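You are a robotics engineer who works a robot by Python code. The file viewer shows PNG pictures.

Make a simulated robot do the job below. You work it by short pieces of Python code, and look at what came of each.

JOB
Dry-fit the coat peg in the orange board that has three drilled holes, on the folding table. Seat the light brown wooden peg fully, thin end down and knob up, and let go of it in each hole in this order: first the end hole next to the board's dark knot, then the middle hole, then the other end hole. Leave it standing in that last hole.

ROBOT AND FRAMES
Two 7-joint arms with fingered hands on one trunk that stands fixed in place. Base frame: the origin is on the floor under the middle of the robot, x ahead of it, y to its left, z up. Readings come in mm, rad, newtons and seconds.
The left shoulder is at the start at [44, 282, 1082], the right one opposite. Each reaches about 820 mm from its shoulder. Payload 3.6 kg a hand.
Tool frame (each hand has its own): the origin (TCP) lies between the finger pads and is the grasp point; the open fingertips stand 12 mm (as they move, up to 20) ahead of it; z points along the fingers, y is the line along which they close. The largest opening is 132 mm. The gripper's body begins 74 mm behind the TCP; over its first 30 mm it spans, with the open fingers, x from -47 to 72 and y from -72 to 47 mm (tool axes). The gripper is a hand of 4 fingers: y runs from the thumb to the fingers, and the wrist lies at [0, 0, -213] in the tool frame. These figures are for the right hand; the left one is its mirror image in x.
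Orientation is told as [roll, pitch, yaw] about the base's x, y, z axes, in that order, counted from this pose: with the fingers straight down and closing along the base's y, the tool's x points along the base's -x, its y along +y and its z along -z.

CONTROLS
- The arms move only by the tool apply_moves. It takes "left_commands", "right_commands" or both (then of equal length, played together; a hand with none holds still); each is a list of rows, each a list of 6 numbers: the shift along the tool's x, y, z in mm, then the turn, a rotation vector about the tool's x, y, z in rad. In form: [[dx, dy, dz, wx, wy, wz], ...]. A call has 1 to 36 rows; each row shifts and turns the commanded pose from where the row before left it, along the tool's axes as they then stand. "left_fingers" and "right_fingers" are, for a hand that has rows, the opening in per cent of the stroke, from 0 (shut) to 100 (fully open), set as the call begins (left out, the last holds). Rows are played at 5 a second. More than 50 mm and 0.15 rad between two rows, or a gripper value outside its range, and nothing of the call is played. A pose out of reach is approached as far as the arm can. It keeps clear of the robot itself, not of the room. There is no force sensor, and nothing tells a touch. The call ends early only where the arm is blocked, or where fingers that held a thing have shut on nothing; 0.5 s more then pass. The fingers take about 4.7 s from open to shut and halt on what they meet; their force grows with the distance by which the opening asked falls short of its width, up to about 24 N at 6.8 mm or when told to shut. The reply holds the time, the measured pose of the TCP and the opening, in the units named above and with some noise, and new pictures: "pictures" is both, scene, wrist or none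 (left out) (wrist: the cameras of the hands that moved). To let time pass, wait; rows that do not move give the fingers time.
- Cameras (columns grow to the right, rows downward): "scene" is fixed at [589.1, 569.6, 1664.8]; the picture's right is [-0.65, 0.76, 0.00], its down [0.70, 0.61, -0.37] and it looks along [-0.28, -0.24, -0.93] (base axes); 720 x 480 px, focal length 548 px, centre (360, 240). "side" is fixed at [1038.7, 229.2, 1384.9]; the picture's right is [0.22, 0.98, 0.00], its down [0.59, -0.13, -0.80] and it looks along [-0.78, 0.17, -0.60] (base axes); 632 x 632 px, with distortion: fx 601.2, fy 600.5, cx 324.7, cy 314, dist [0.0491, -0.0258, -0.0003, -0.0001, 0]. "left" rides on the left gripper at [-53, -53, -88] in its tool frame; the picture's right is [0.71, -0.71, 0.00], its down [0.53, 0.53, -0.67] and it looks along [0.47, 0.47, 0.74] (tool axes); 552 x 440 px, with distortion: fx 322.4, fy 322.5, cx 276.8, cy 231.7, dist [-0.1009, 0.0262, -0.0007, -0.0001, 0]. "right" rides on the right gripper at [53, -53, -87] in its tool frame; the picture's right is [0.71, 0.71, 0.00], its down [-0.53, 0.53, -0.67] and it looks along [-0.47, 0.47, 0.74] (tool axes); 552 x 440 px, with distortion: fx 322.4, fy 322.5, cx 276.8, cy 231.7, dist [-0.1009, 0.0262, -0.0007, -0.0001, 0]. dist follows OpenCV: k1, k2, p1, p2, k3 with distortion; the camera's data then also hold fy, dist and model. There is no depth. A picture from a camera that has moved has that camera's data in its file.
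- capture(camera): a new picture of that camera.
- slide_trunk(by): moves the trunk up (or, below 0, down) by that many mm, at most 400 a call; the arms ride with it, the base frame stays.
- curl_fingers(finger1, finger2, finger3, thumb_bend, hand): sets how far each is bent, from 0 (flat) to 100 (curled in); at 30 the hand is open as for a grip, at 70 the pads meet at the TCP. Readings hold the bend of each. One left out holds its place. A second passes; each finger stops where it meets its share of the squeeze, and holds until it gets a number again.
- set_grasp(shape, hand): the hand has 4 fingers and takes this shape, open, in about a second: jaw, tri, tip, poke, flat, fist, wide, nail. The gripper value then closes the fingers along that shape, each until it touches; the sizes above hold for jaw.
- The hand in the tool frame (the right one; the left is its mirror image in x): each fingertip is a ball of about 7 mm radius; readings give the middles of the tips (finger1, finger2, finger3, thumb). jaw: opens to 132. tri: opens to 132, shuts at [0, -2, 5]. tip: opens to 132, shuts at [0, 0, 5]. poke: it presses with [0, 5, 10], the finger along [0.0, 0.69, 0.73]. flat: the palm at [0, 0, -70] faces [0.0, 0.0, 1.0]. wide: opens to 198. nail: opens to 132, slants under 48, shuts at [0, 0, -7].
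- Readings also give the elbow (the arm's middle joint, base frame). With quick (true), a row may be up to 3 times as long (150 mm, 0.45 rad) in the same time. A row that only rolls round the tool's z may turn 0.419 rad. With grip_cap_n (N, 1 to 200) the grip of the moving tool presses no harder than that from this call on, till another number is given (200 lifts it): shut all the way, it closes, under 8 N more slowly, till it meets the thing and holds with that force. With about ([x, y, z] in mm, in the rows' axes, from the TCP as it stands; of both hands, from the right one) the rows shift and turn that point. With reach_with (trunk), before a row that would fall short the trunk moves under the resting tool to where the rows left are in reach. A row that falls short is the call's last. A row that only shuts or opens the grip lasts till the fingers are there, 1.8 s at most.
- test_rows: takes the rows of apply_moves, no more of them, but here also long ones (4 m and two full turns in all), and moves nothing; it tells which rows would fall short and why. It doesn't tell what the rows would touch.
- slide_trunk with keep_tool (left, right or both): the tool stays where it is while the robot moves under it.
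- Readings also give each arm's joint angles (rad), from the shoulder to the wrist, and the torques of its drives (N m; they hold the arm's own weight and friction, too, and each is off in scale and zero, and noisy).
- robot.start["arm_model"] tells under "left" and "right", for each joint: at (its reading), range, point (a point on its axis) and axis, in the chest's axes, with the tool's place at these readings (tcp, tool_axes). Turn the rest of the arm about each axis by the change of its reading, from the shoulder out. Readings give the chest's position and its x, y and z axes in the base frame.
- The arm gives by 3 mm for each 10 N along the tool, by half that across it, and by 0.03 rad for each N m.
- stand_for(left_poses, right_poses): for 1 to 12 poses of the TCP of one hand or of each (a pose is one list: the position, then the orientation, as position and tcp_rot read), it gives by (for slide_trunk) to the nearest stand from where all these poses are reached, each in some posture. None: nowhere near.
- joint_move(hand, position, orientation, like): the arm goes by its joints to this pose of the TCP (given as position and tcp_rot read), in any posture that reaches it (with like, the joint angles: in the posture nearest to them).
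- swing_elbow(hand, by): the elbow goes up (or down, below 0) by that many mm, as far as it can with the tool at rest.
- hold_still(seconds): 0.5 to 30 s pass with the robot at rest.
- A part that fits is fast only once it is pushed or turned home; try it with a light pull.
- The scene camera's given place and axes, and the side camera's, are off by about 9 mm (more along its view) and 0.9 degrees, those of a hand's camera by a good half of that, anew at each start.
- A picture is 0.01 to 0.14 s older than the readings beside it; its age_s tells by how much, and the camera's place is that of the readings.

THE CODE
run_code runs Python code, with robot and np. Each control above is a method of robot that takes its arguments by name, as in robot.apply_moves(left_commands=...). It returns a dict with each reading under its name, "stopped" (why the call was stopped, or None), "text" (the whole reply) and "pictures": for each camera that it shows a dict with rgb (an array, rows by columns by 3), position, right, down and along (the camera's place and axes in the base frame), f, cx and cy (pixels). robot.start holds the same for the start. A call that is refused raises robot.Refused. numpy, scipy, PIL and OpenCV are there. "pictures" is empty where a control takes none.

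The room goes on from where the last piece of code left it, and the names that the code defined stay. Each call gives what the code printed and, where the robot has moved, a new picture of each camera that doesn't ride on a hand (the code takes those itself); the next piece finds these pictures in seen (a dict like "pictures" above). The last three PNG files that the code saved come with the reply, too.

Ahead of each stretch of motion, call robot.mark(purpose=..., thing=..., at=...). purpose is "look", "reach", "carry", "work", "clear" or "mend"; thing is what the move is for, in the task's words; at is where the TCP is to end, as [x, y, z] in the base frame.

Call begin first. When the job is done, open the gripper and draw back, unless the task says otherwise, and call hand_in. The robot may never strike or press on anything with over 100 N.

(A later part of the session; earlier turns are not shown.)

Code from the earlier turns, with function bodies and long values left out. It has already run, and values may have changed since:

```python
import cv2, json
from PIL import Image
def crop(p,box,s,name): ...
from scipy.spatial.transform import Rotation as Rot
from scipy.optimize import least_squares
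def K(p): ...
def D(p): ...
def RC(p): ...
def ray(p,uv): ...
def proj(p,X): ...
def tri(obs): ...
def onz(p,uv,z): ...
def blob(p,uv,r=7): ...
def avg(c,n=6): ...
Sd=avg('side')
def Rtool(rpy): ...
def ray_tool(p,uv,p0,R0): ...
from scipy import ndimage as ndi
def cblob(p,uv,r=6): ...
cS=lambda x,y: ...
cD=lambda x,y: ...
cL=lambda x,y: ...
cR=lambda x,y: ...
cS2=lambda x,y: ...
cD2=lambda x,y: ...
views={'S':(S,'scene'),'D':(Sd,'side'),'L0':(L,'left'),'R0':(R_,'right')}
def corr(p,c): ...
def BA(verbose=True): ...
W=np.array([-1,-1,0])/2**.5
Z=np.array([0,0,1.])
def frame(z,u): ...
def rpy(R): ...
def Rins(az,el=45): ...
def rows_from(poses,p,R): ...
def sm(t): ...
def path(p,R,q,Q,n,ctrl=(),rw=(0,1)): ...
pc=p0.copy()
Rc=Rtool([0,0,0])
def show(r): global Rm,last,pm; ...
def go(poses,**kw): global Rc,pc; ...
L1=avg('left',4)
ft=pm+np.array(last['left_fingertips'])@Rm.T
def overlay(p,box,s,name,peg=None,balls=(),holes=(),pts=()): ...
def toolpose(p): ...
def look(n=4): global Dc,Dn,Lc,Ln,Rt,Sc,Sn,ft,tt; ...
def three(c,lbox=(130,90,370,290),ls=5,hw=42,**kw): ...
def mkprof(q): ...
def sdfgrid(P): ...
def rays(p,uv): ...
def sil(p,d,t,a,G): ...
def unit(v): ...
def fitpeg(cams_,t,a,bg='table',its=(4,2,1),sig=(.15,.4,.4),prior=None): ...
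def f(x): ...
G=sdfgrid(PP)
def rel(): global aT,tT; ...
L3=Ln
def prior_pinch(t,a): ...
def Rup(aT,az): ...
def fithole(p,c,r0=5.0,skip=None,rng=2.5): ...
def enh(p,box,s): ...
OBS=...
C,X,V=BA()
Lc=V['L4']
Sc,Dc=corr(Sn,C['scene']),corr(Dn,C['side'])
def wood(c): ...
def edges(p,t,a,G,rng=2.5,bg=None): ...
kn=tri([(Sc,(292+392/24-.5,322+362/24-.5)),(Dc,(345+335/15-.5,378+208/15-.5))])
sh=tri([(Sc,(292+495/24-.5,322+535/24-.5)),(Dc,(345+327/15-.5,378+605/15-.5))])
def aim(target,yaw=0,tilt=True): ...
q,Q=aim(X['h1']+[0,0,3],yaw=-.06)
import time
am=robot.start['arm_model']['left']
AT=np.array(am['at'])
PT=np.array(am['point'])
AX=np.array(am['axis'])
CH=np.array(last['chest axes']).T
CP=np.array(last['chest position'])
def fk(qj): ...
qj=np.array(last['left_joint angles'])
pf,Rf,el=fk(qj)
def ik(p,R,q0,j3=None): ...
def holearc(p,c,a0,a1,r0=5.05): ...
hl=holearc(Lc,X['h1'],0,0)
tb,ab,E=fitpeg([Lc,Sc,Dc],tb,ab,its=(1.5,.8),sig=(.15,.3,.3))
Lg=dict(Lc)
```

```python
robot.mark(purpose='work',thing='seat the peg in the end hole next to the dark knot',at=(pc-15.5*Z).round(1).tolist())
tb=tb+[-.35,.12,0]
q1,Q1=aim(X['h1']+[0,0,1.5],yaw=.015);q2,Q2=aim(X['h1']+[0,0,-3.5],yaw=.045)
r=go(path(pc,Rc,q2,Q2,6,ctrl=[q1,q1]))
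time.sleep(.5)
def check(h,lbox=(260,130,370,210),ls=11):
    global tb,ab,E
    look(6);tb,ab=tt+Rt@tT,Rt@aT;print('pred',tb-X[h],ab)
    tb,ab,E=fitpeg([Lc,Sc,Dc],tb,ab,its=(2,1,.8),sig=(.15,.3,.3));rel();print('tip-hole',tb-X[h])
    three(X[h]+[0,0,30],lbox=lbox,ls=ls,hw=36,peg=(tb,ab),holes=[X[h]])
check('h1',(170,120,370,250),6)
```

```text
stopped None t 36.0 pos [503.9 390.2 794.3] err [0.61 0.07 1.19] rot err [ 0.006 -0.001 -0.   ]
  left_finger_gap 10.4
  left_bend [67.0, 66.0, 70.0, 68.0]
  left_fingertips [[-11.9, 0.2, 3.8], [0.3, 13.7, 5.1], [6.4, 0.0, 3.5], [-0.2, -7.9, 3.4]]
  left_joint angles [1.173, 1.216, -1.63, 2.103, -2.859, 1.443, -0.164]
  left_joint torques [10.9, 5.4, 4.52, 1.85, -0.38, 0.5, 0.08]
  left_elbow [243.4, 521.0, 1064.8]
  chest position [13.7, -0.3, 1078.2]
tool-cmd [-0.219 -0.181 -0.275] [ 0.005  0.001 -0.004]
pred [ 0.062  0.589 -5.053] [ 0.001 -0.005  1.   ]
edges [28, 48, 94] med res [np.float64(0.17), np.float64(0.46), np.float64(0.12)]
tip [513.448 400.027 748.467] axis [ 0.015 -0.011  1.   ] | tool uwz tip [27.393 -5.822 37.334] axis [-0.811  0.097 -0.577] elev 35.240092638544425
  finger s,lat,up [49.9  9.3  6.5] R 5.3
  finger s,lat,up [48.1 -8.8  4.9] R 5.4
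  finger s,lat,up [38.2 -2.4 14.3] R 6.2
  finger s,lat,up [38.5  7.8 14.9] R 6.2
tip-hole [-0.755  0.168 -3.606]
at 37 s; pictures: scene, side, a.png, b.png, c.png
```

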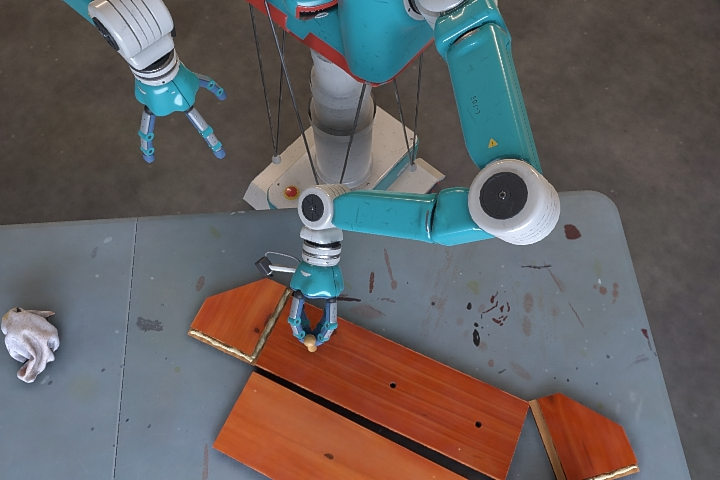

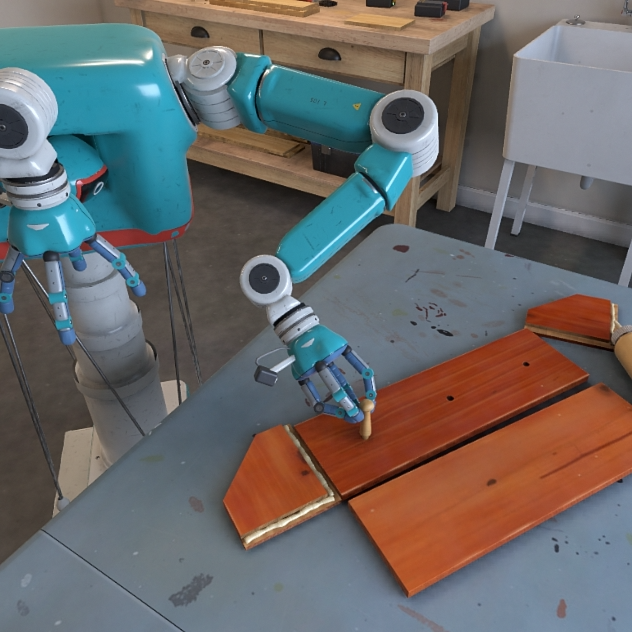

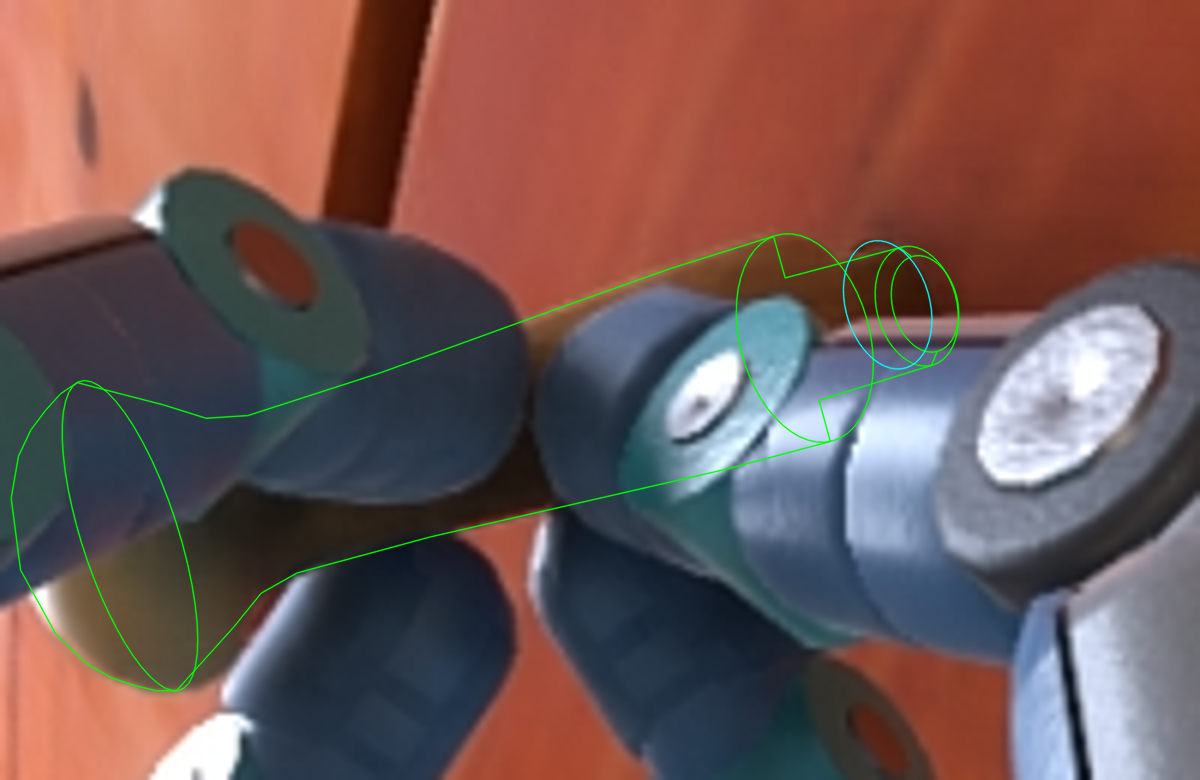

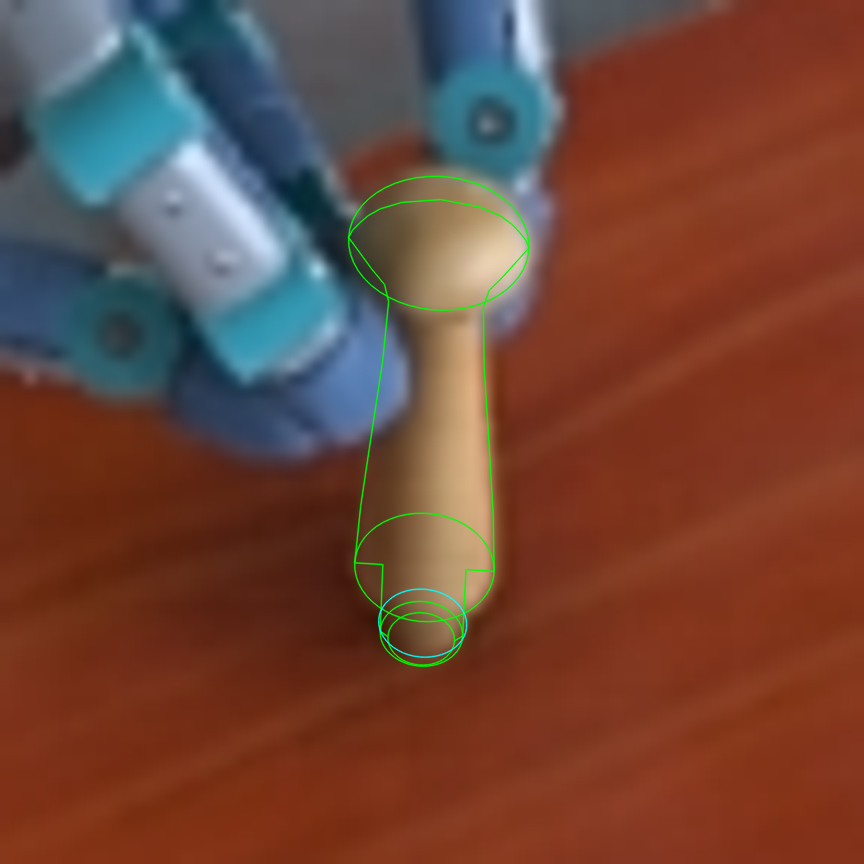

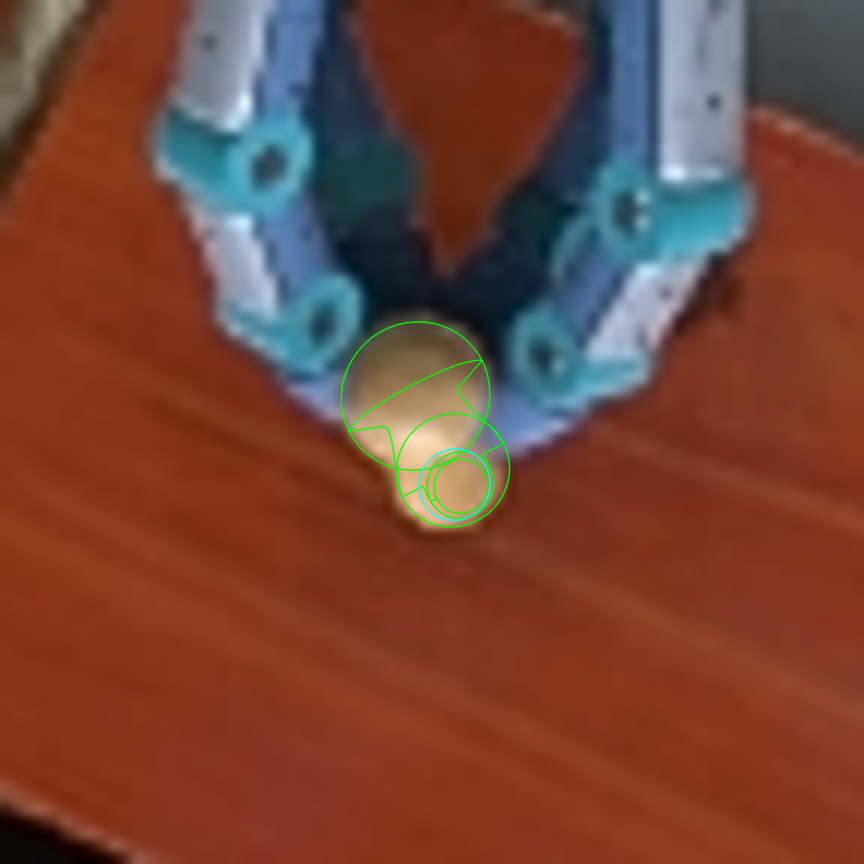

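```python
def twist(h,dz,yaw,shift=(0,0,0)):
    dR=Rot.from_rotvec(yaw*Z).as_matrix();return X[h]+dR@(pc-X[h])+dz*Z+shift,dR@Rc
q,Q=twist('h1',-9.8,.07)
r=go(path(pc,Rc,q,Q,7));time.sleep(.5)
check('h1',(170,120,370,250),6)
```

```text
stopped None t 40.5 pos [502.8 387.4 784.3] err [-1.2  -1.99  0.99] rot err [-0.002 -0.001 -0.003]
  left_finger_gap 10.4
  left_bend [67.0, 66.0, 70.0, 68.0]
  left_fingertips [[-11.9, 0.2, 3.8], [0.5, 15.2, 4.0], [6.4, 0.0, 3.5], [-0.2, -7.9, 3.4]]
  left_joint angles [1.159, 1.166, -1.616, 2.063, -2.831, 1.501, -0.124]
  left_joint torques [9.6, 4.4, 4.31, 1.43, -0.16, 0.4, 0.1]
  left_elbow [253.4, 515.9, 1054.8]
  chest position [13.4, -0.4, 1078.4]
tool-cmd [-0.983 -0.747  1.472] [-0.     0.002 -0.001]
pred [ -1.603  -0.654 -11.725] [ 0.016 -0.004  1.   ]
edges [32, 46, 82] med res [np.float64(0.12), np.float64(0.44), np.float64(0.14)]
tip [512.998 400.183 740.33 ] axis [ 0.012 -0.011  1.   ] | tool uwz tip [26.829 -6.326 38.07 ] axis [-0.807  0.1   -0.583] elev 35.63942269432661
  finger s,lat,up [50.   9.7  7.1] R 5.3
  finger s,lat,up [49.4 -9.8  5.8] R 5.3
  finger s,lat,up [38.3 -2.  15. ] R 6.2
  finger s,lat,up [38.7  8.2 15.6] R 6.2
tip-hole [ -1.204   0.324 -11.743]
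at 41 s; pictures: scene, side, a.png, b.png, c.png
```

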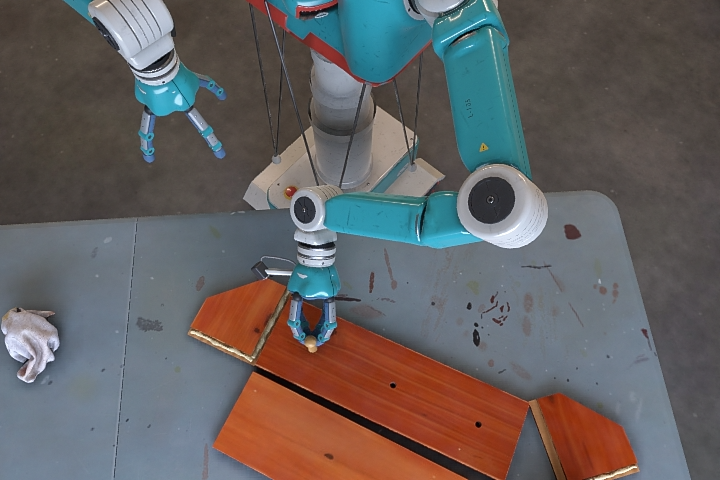

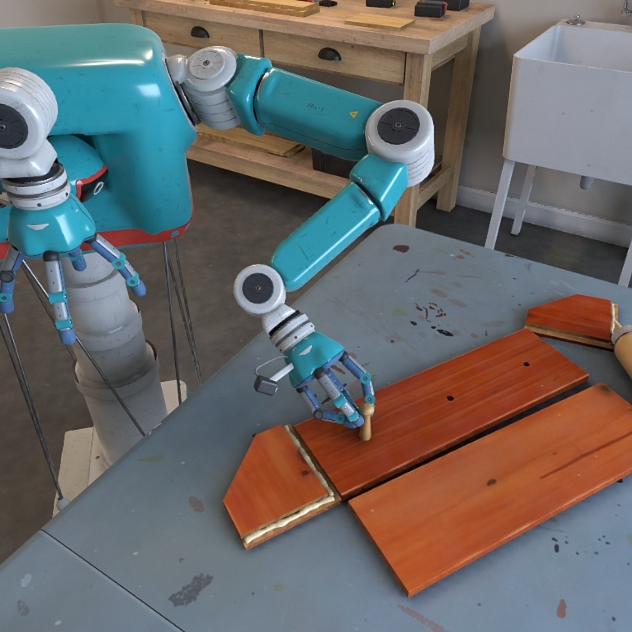

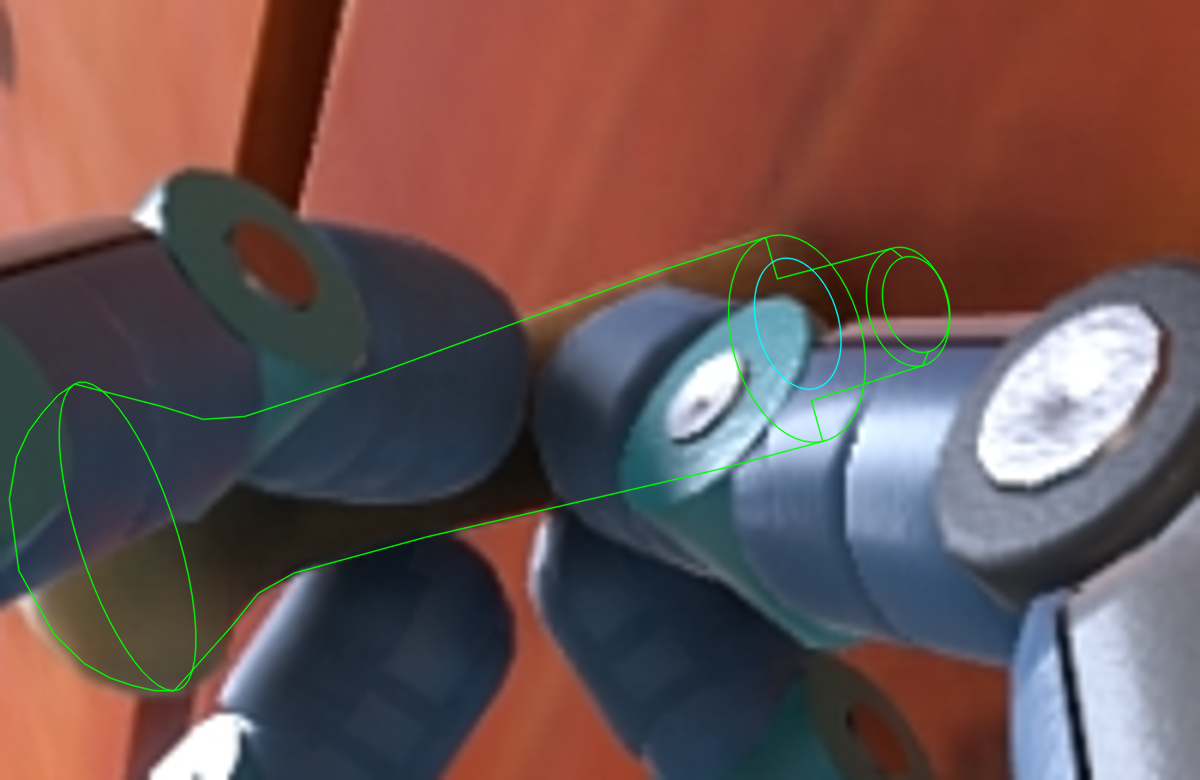

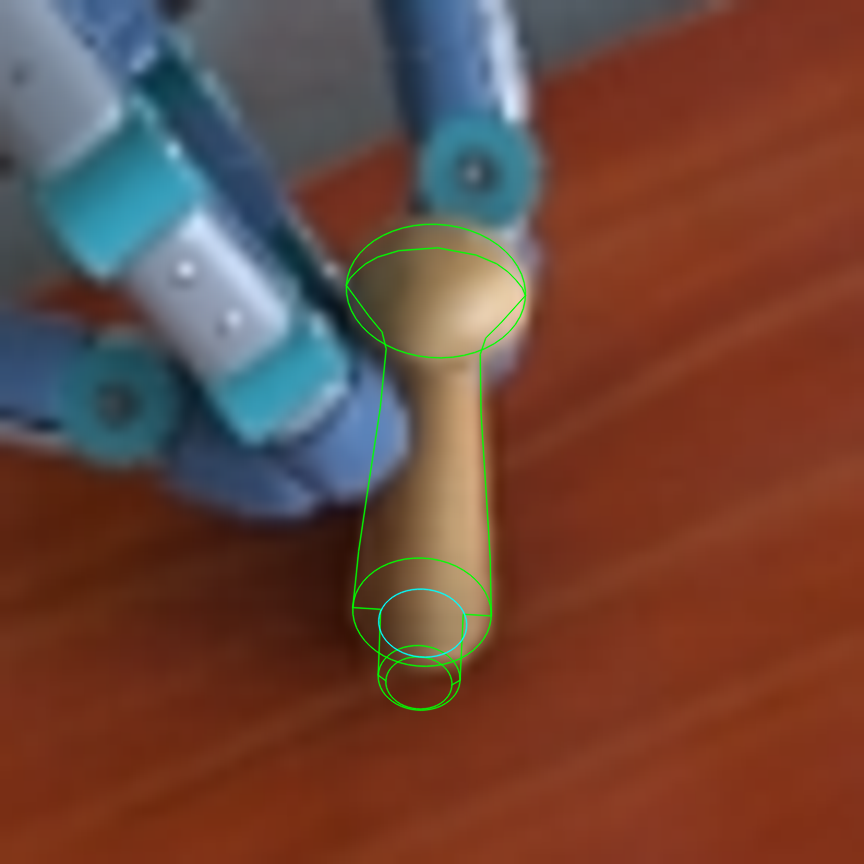

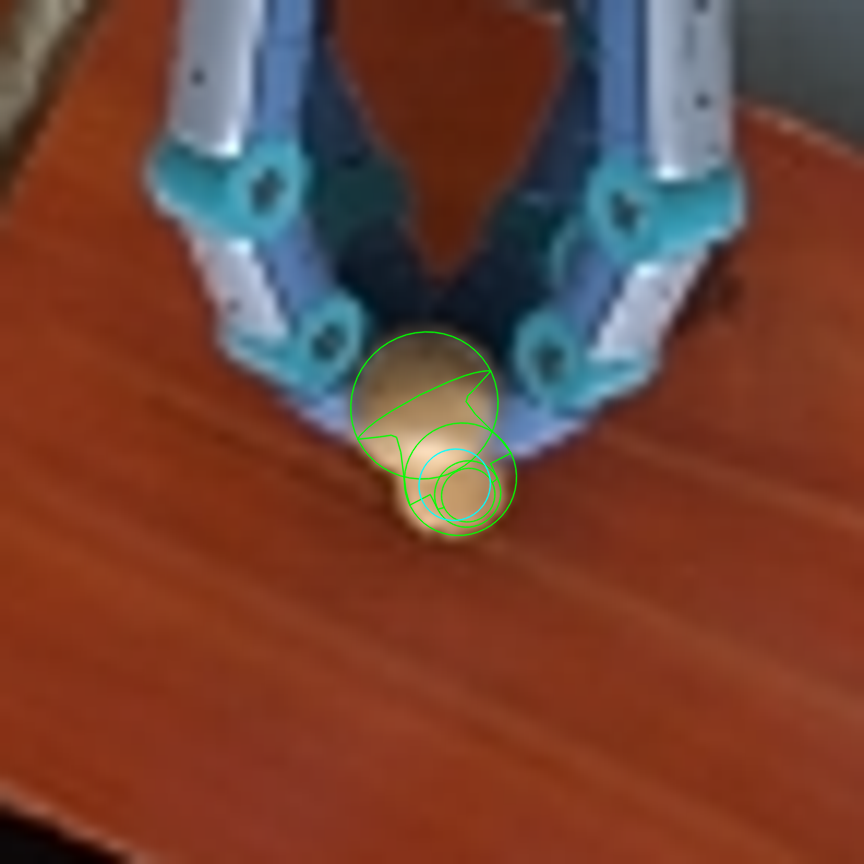

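```python
Da,La=Dn,Ln
r=go(path(pc,Rc,pc-1.5*Z,Rc,2));time.sleep(.4)
check('h1',(170,120,370,250),6)
Image.fromarray(np.hstack([enh(Da,(348,395,384,448),16),enh(Dn,(348,395,384,448),16)])).save('b.png')
Image.fromarray(np.vstack([enh(La,(170,140,350,245),6),enh(Ln,(170,140,350,245),6)])).save('a.png')
```

```text
stopped None t 44.2 pos [503.  388.  782.6] err [-1.   -1.39  0.79] rot err [-0.001  0.002 -0.002]
  left_finger_gap 10.4
  left_bend [67.0, 65.0, 70.0, 68.0]
  left_fingertips [[-11.9, 0.2, 3.8], [0.5, 15.2, 4.0], [6.4, 0.0, 3.5], [-0.2, -7.9, 3.4]]
  left_joint angles [1.157, 1.164, -1.618, 2.063, -2.834, 1.504, -0.122]
  left_joint torques [9.82, 4.27, 4.14, 1.84, -0.19, 0.37, 0.1]
  left_elbow [253.9, 513.5, 1054.3]
  chest position [13.5, -0.4, 1078.3]
tool-cmd [-3.013 -1.229  2.17 ] [ 0.002  0.003 -0.001]
pred [ -3.272  -0.068 -12.529] [ 0.013 -0.013  1.   ]
edges [36, 34, 83] med res [np.float64(0.09), np.float64(0.74), np.float64(0.25)]
tip [511.606 400.451 739.655] axis [ 0.016 -0.013  1.   ] | tool uwz tip [26.181 -6.4   38.762] axis [-0.808  0.101 -0.581] elev 35.507604489778934
  finger s,lat,up [49.9  9.7  8.1] R 5.3
  finger s,lat,up [49.3 -9.7  6.9] R 5.3
  finger s,lat,up [38.2 -2.  16. ] R 6.2
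  finger s,lat,up [38.5  8.3 16.6] R 6.2
tip-hole [ -2.597   0.592 -12.417]
at 45 s; pictures: scene, side, c.png, b.png, a.png
```

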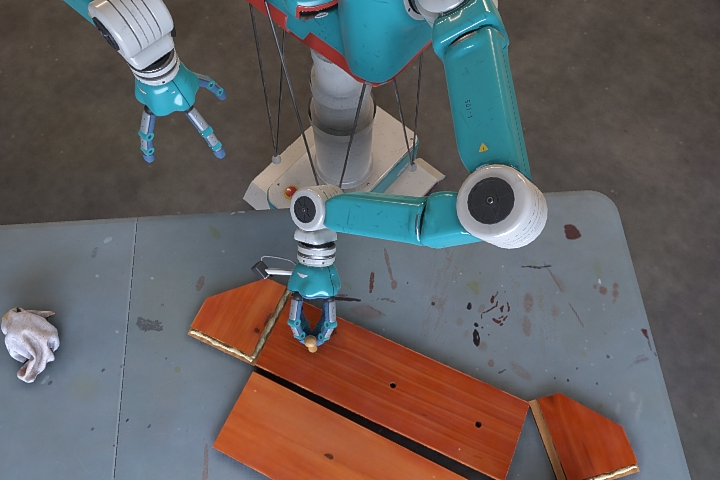

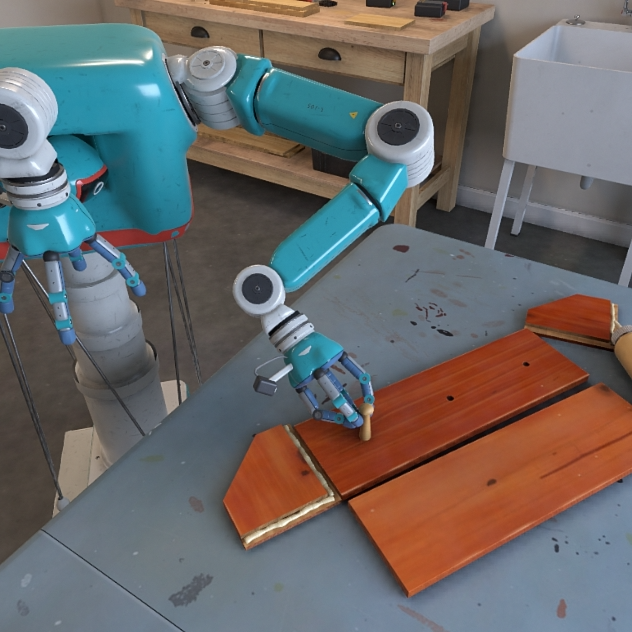

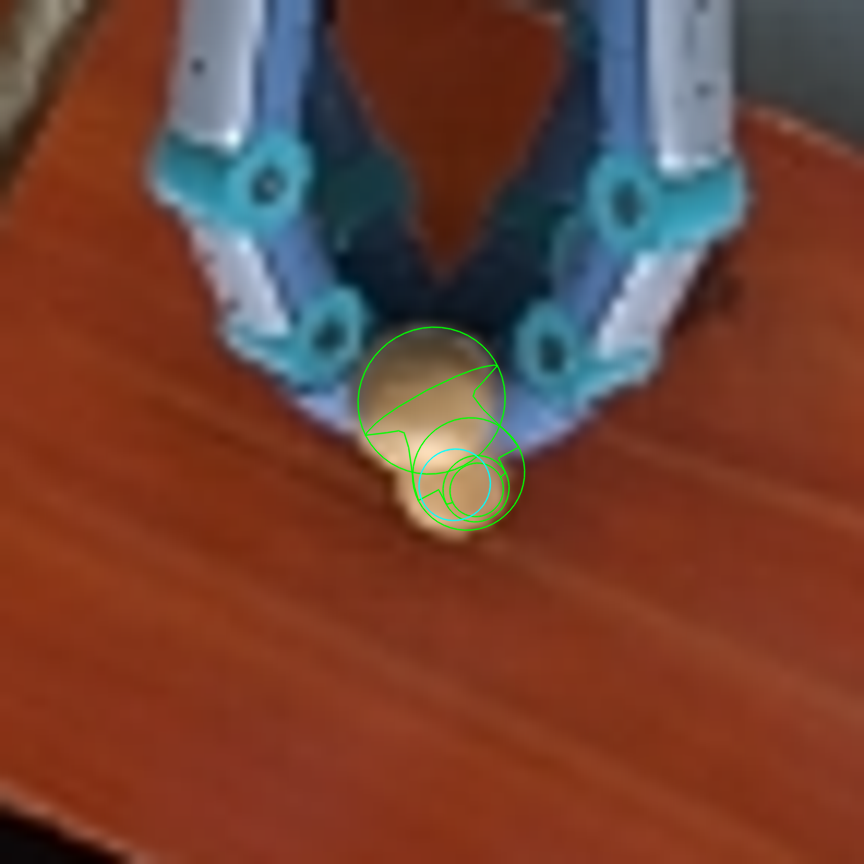

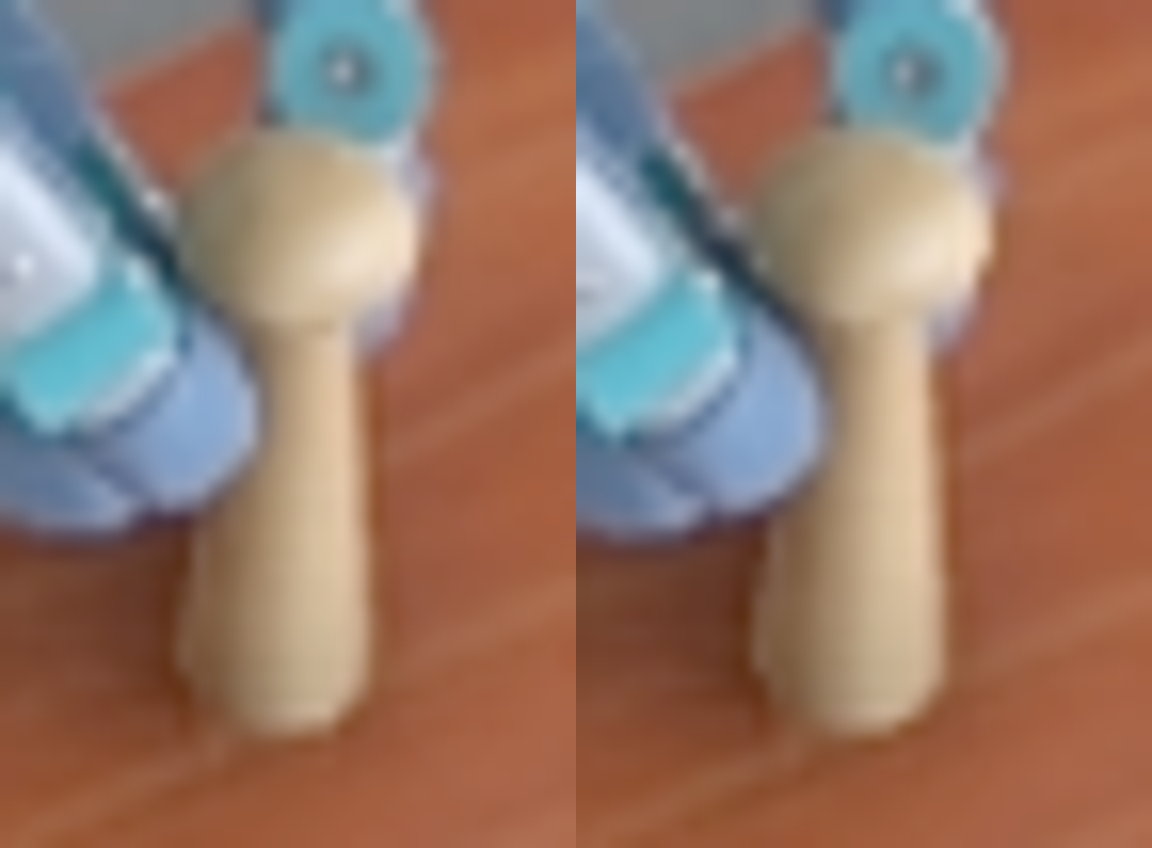

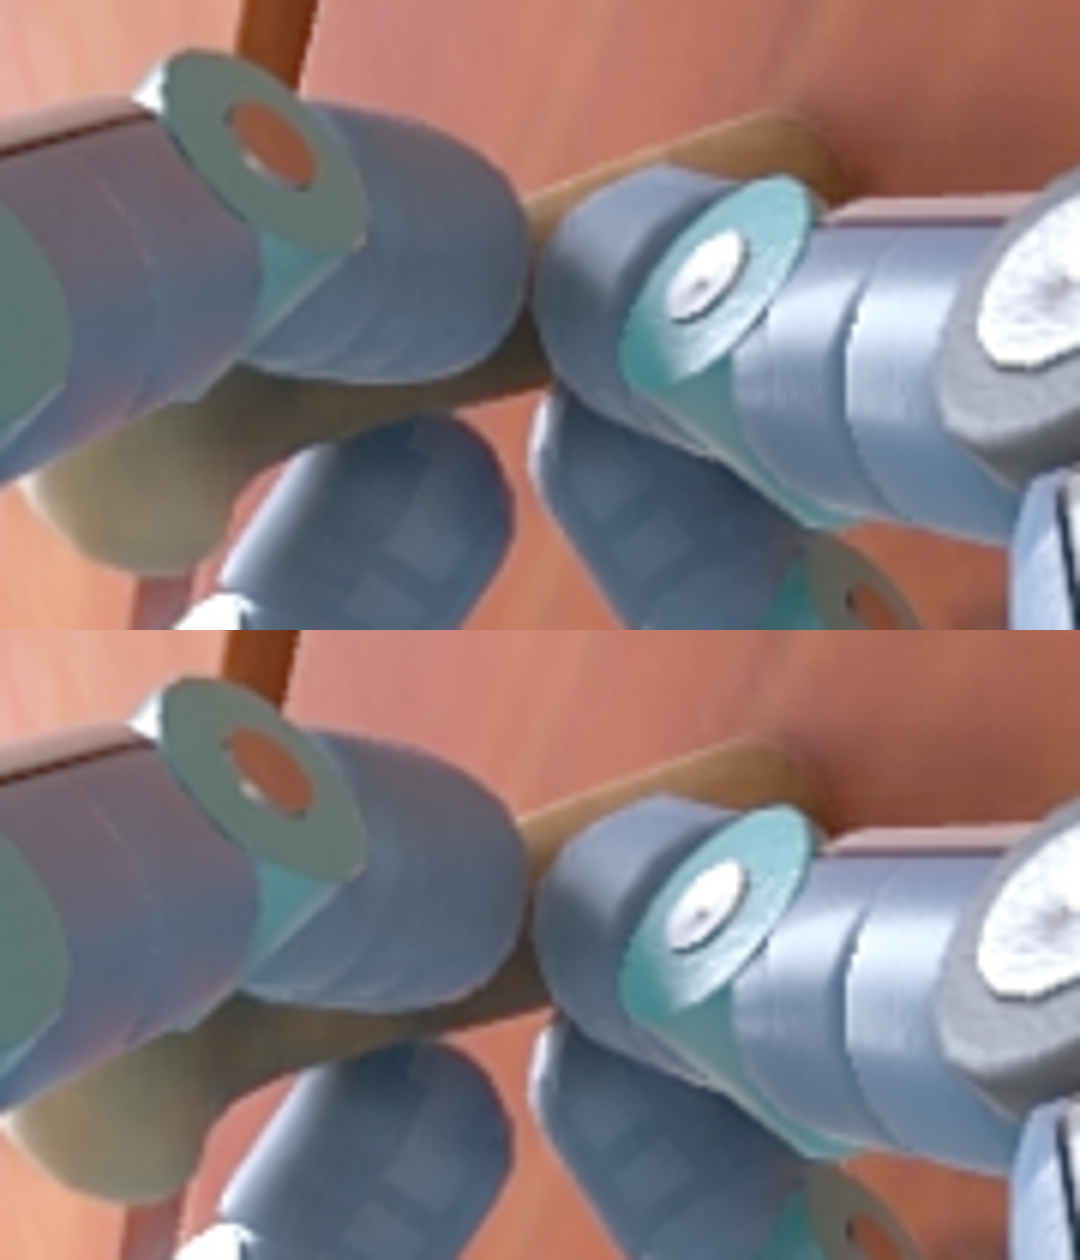

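```python
zt=Rc[:,2];axv=np.cross(zt,-Z);ang=np.arccos(-zt[2]);axv=unit(axv)
Rv0=Rot.from_rotvec(axv*ang).as_matrix()@Rc;w=Rv0@W;az0=np.degrees(np.arctan2(w[1],w[0]))%360;dy=np.radians(265-az0);print(az0,ang,dy)
goal=X['h1']+[0,0,39.5]
ps=[(pc,Rc)]*4;n=14
for i in range(1,n+1):
    t=sm(i/n);Y=Rot.from_rotvec(Z*dy*t**1.7).as_matrix()
    ps.append((goal+Y@(pc-goal)*(1-t),Y@Rot.from_rotvec(axv*ang*t).as_matrix()@Rc))
# clearance check with a simple finger model
for i,(p,R) in enumerate(ps):
    o=[];zz=[]
    for d,r0 in zip([(-1,0),(0,1),(1,0),(0,-1)],(13,15,7,7)):
        r_=min(r0+14*max(.2*(i+1)-.3,0),35);rh=min(r0+14*.2*(i+1)+4,35)
        def pts(r_):
            k=np.array([[r_,5],[r_+12,-8.5],[40+.35*r_,-35]]);k=np.vstack([np.linspace(k[0],k[1],6),np.linspace(k[1],k[2],6)]);return p+np.c_[k[:,:1]*d,k[:,1]]@R.T
        P=pts(r_)-X['h1'];o.append(ndi.map_coordinates(G,[(P[:,2]+12+15)/.2,np.hypot(P[:,0],P[:,1])/.2],order=1,mode='nearest').min()-7.5);zz.append(pts(rh)[:,2].min()-9-X['h1'][2])
    if i%2: print(i,np.round(o,1),round(min(zz),1))
tx=robot.test_rows(left_commands=rows_from(ps,pc,Rc))['text'];print(tx);print(np.linalg.norm(np.array(rows_from(ps,pc,Rc))[:,3:],axis=1).max())
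```

```text
311.82561755979543 0.9472115647949293 -0.817261200698103
1 [-0.8 -1.9  0.3  2.2] 7.3
3 [2.5 2.  3.5 6.2] 3.8
5 [ 5.   6.5  7.1 10.3] 1.3
7 [ 7.5  7.5 10.2 10.3] 1.2
9 [ 7.5  7.5 10.3  9.2] 5.6
11 [7.5 7.5 7.5 7.7] 12.1
13 [7.6 7.7 7.5 7.6] 18.6
15 [7.5 7.5 7.7 7.7] 23.5
17 [7.5 7.5 7.5 7.5] 25.5
every row is in reach
left fingertips at the last pose, as now bent (base frame): [[521.0, 390.0, 789.0], [525.0, 409.0, 788.0], [509.0, 405.0, 789.0], [508.0, 394.0, 789.0]]
0.14318310248849792
at 47 s; pictures: scene, side
```

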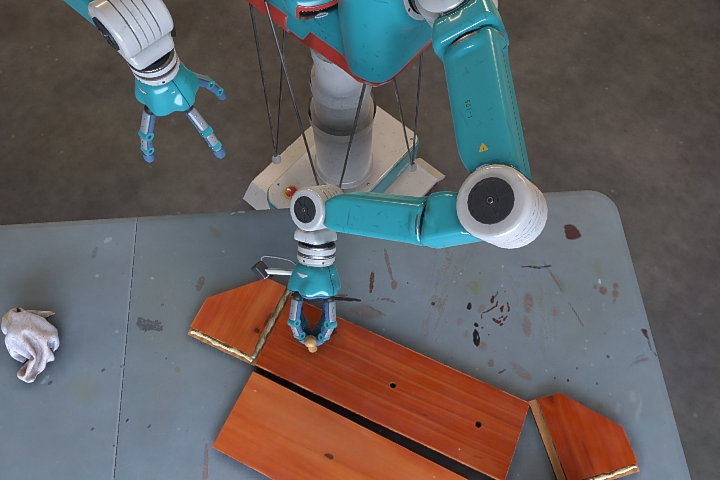

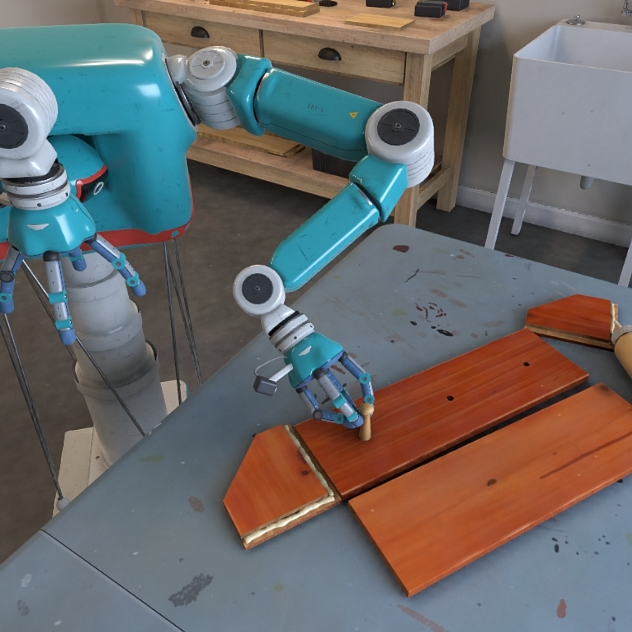

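```python
b=pc+2*Z
ps=[(pc,Rc),(pc+.5*Z,Rc),(pc+1.2*Z,Rc),(b,Rc)]
for i in range(1,n+1):
    t=sm(i/n);Y=Rot.from_rotvec(Z*dy*t**1.7).as_matrix()
    ps.append((goal+Y@(b-goal)*(1-t),Y@Rot.from_rotvec(axv*ang*t).as_matrix()@Rc))
robot.mark(purpose='clear',thing='let go of the peg in the end hole next to the dark knot',at=goal.round(1).tolist())
r=go(ps,left_fingers=36);time.sleep(.5)
look(8);tb,ab=X['h1']-12*Z,Z.copy()
t2,a2,E=fitpeg([Lc,Dc],tb,ab,its=(2,1,.8),sig=(.15,.3));print(t2-X['h1'],a2)
three(X['h1']+30*Z,lbox=(160,90,370,290),peg=(tb,ab),holes=[X['h1']],balls=ft);crop(Ln,(0,0,552,440),2,'c.png')
L5,D5=Ln,Dn
```

```text
stopped None t 51.7 pos [513.8 400.7 792.1] err [-0.4   0.84  0.53] rot err [-0.001  0.001 -0.001]
  left_finger_gap 46.9
  left_bend [56.0, 56.0, 55.0, 56.0]
  left_fingertips [[-30.8, 0.5, 5.1], [0.7, 29.7, 6.5], [31.2, 0.3, 4.6], [0.1, -31.1, 4.5]]
  left_joint angles [1.367, 1.208, -1.567, 1.471, -1.447, 1.197, -1.927]
  left_joint torques [12.42, 4.88, 4.96, 0.17, -0.02, 0.21, 0.08]
  left_elbow [262.8, 509.1, 1107.7]
  chest position [13.2, 0.8, 1080.8]
tool-cmd [-0.981 -0.414  0.456] [0. 0. 0.]
edges [82, 90] med res [np.float64(0.09), np.float64(0.14)]
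[  0.322   0.075 -10.995] [-0.002 -0.007  1.   ]
at 52 s; pictures: scene, side, a.png, b.png, c.png
```

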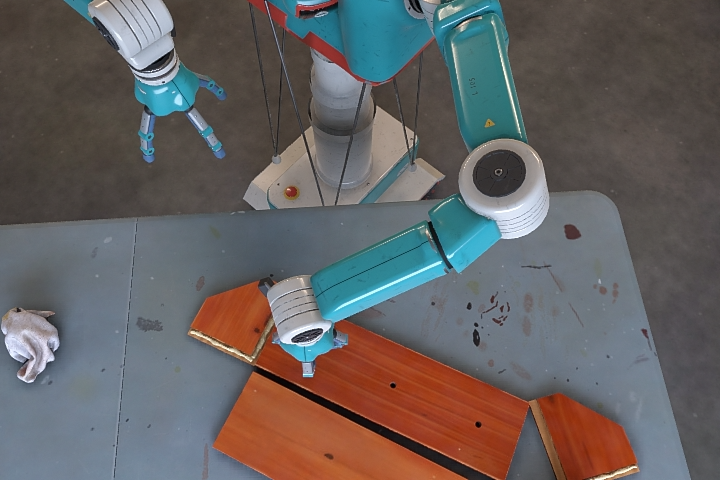

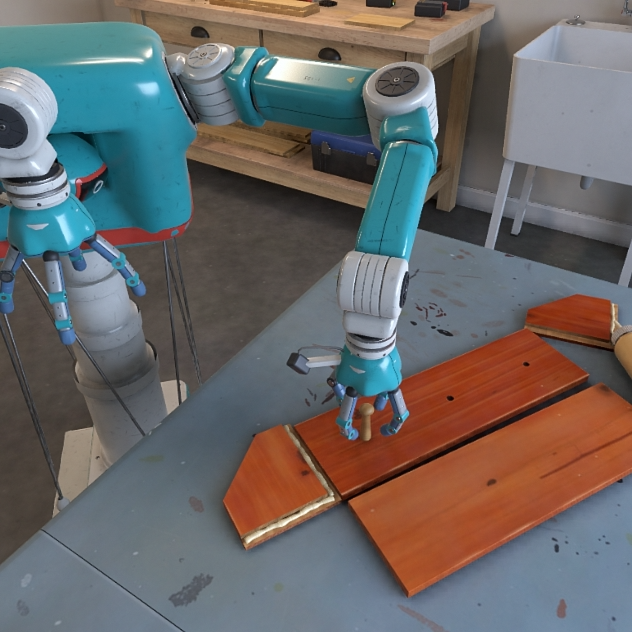

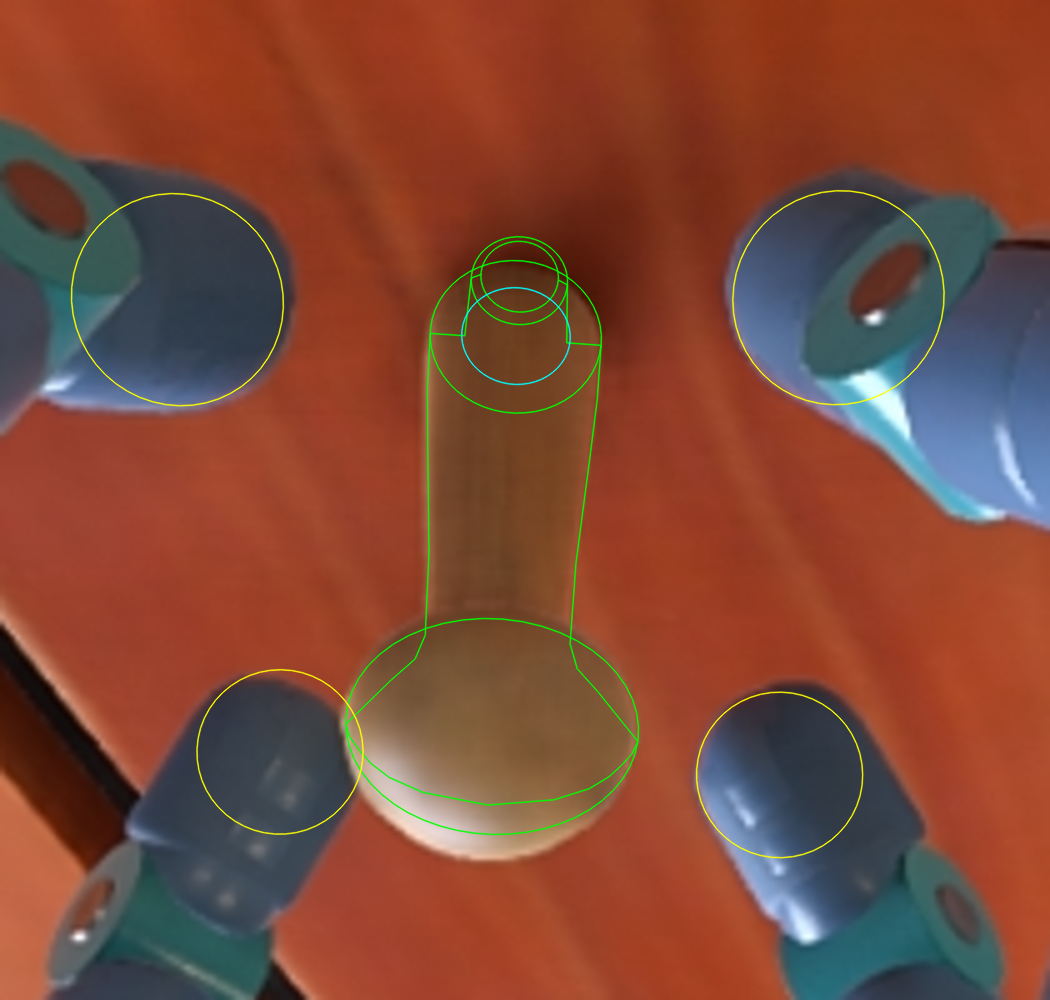

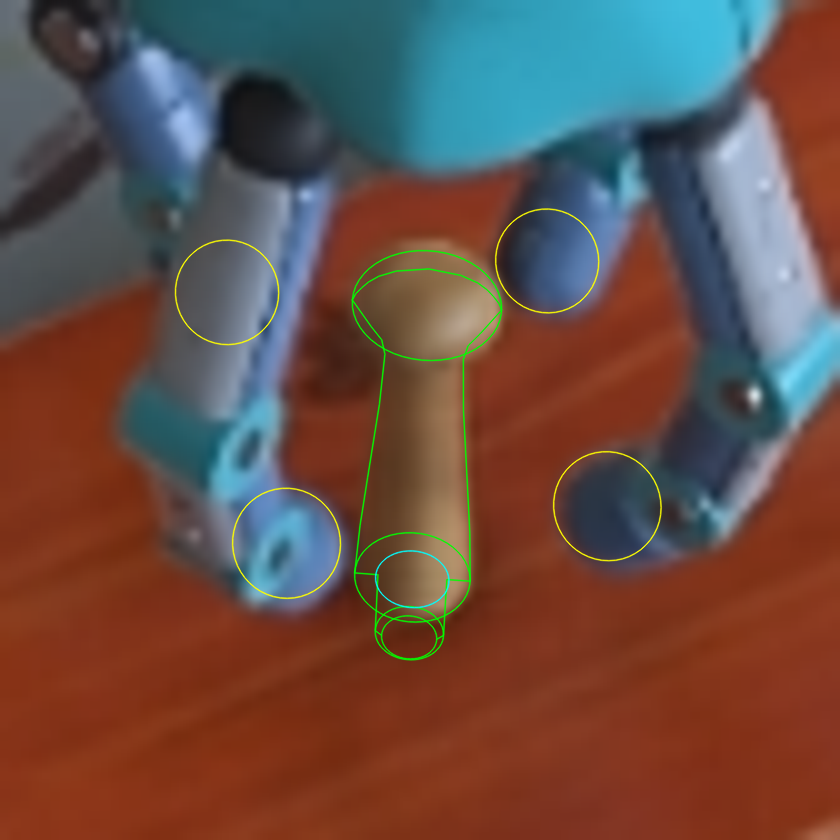

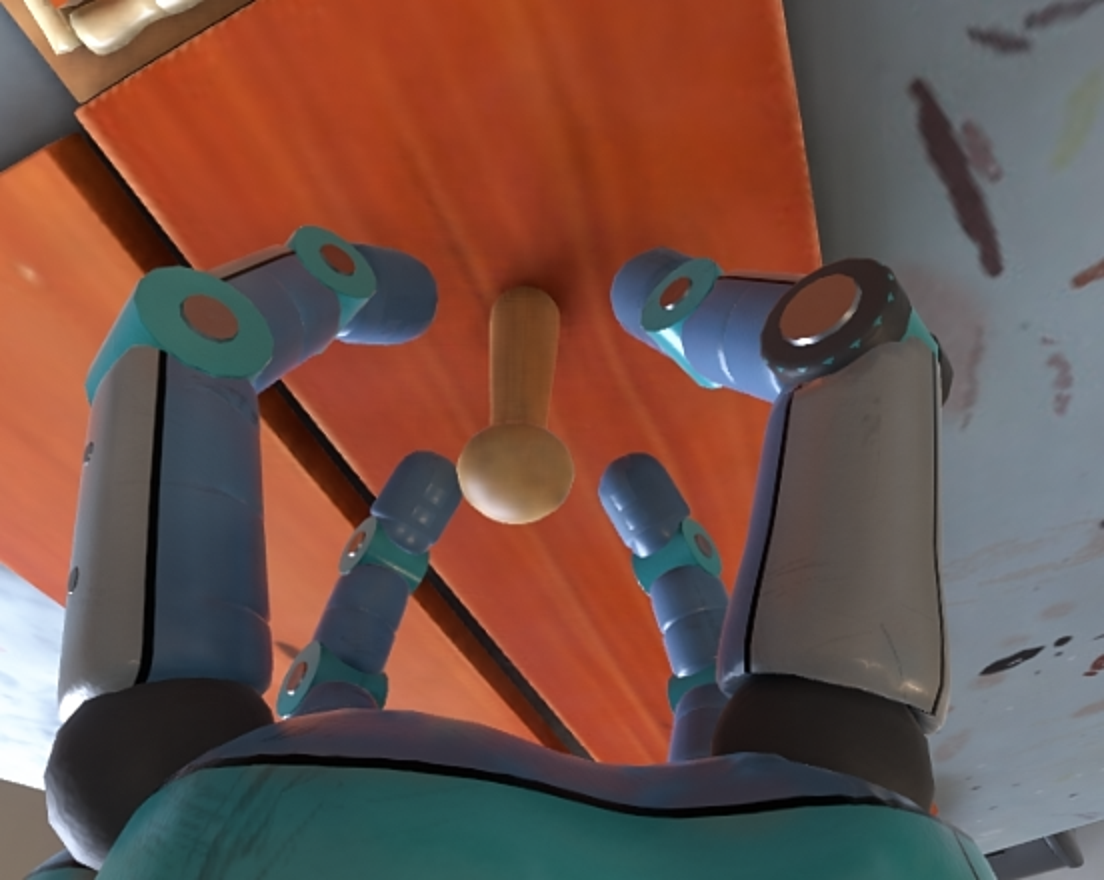

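```python
look(12);D5=Dn;L5=Ln
Rr5=avg('right',6);Rrc=corr(Rr5,C['right'])
u,v=proj(Rrc,X['h1']+20*Z)[0].astype(int);print(u,v)
overlay(Rrc,(u-35,v-35,u+35,v+35),12,'c.png',holes=[X['h1']])
Image.fromarray(np.hstack([enh(Dn,(350,398,382,448),20),enh(Sd,(350,398,382,448),20)])).save('b.png')
Image.fromarray(np.hstack([enh(L1,(215,112,270,162),12),enh(L3,(280,140,335,190),12)])).save('a.png')
hd_=unit((Dc['position']-X['h1'])*[1,1,0])
for rr in np.arange(2,13,.75):
    uv=proj(Dc,X['h1']+hd_*rr)[0];print(rr,[round(float(ndi.map_coordinates(Dn['rgb'][...,k].astype(float),[[uv[1]],[uv[0]]],order=1)[0])) for k in range(3)])
pr_=lambda t,a:np.r_[(t-X['h1'])[:2]/.05,a[:2]/.002]
for cs in([Dc],[Lc]):
    t2,a2,E=fitpeg(cs,X['h1']-12*Z,Z.copy(),its=(2,1),sig=(.3,),prior=pr_);print(t2-X['h1'],a2)
```

```text
tool-cmd [-0.981 -0.414  0.456] [0. 0. 0.]
383 292
2.0 [123, 93, 64]
2.75 [122, 92, 63]
3.5 [123, 93, 65]
4.25 [125, 93, 66]
5.0 [122, 89, 62]
5.75 [117, 80, 55]
6.5 [110, 71, 46]
7.25 [102, 58, 35]
8.0 [93, 45, 23]
8.75 [93, 41, 20]
9.5 [93, 38, 17]
10.25 [95, 38, 17]
11.0 [100, 40, 19]
11.75 [103, 41, 20]
12.5 [106, 42, 20]
edges [91] med res [np.float64(0.13)]
[  0.003   0.001 -11.301] [ 0.    -0.001  1.   ]
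edges [86] med res [np.float64(0.14)]
[  0.14   -0.015 -11.173] [ 0.001 -0.003  1.   ]
at 52 s; pictures: c.png, b.png, a.png
```

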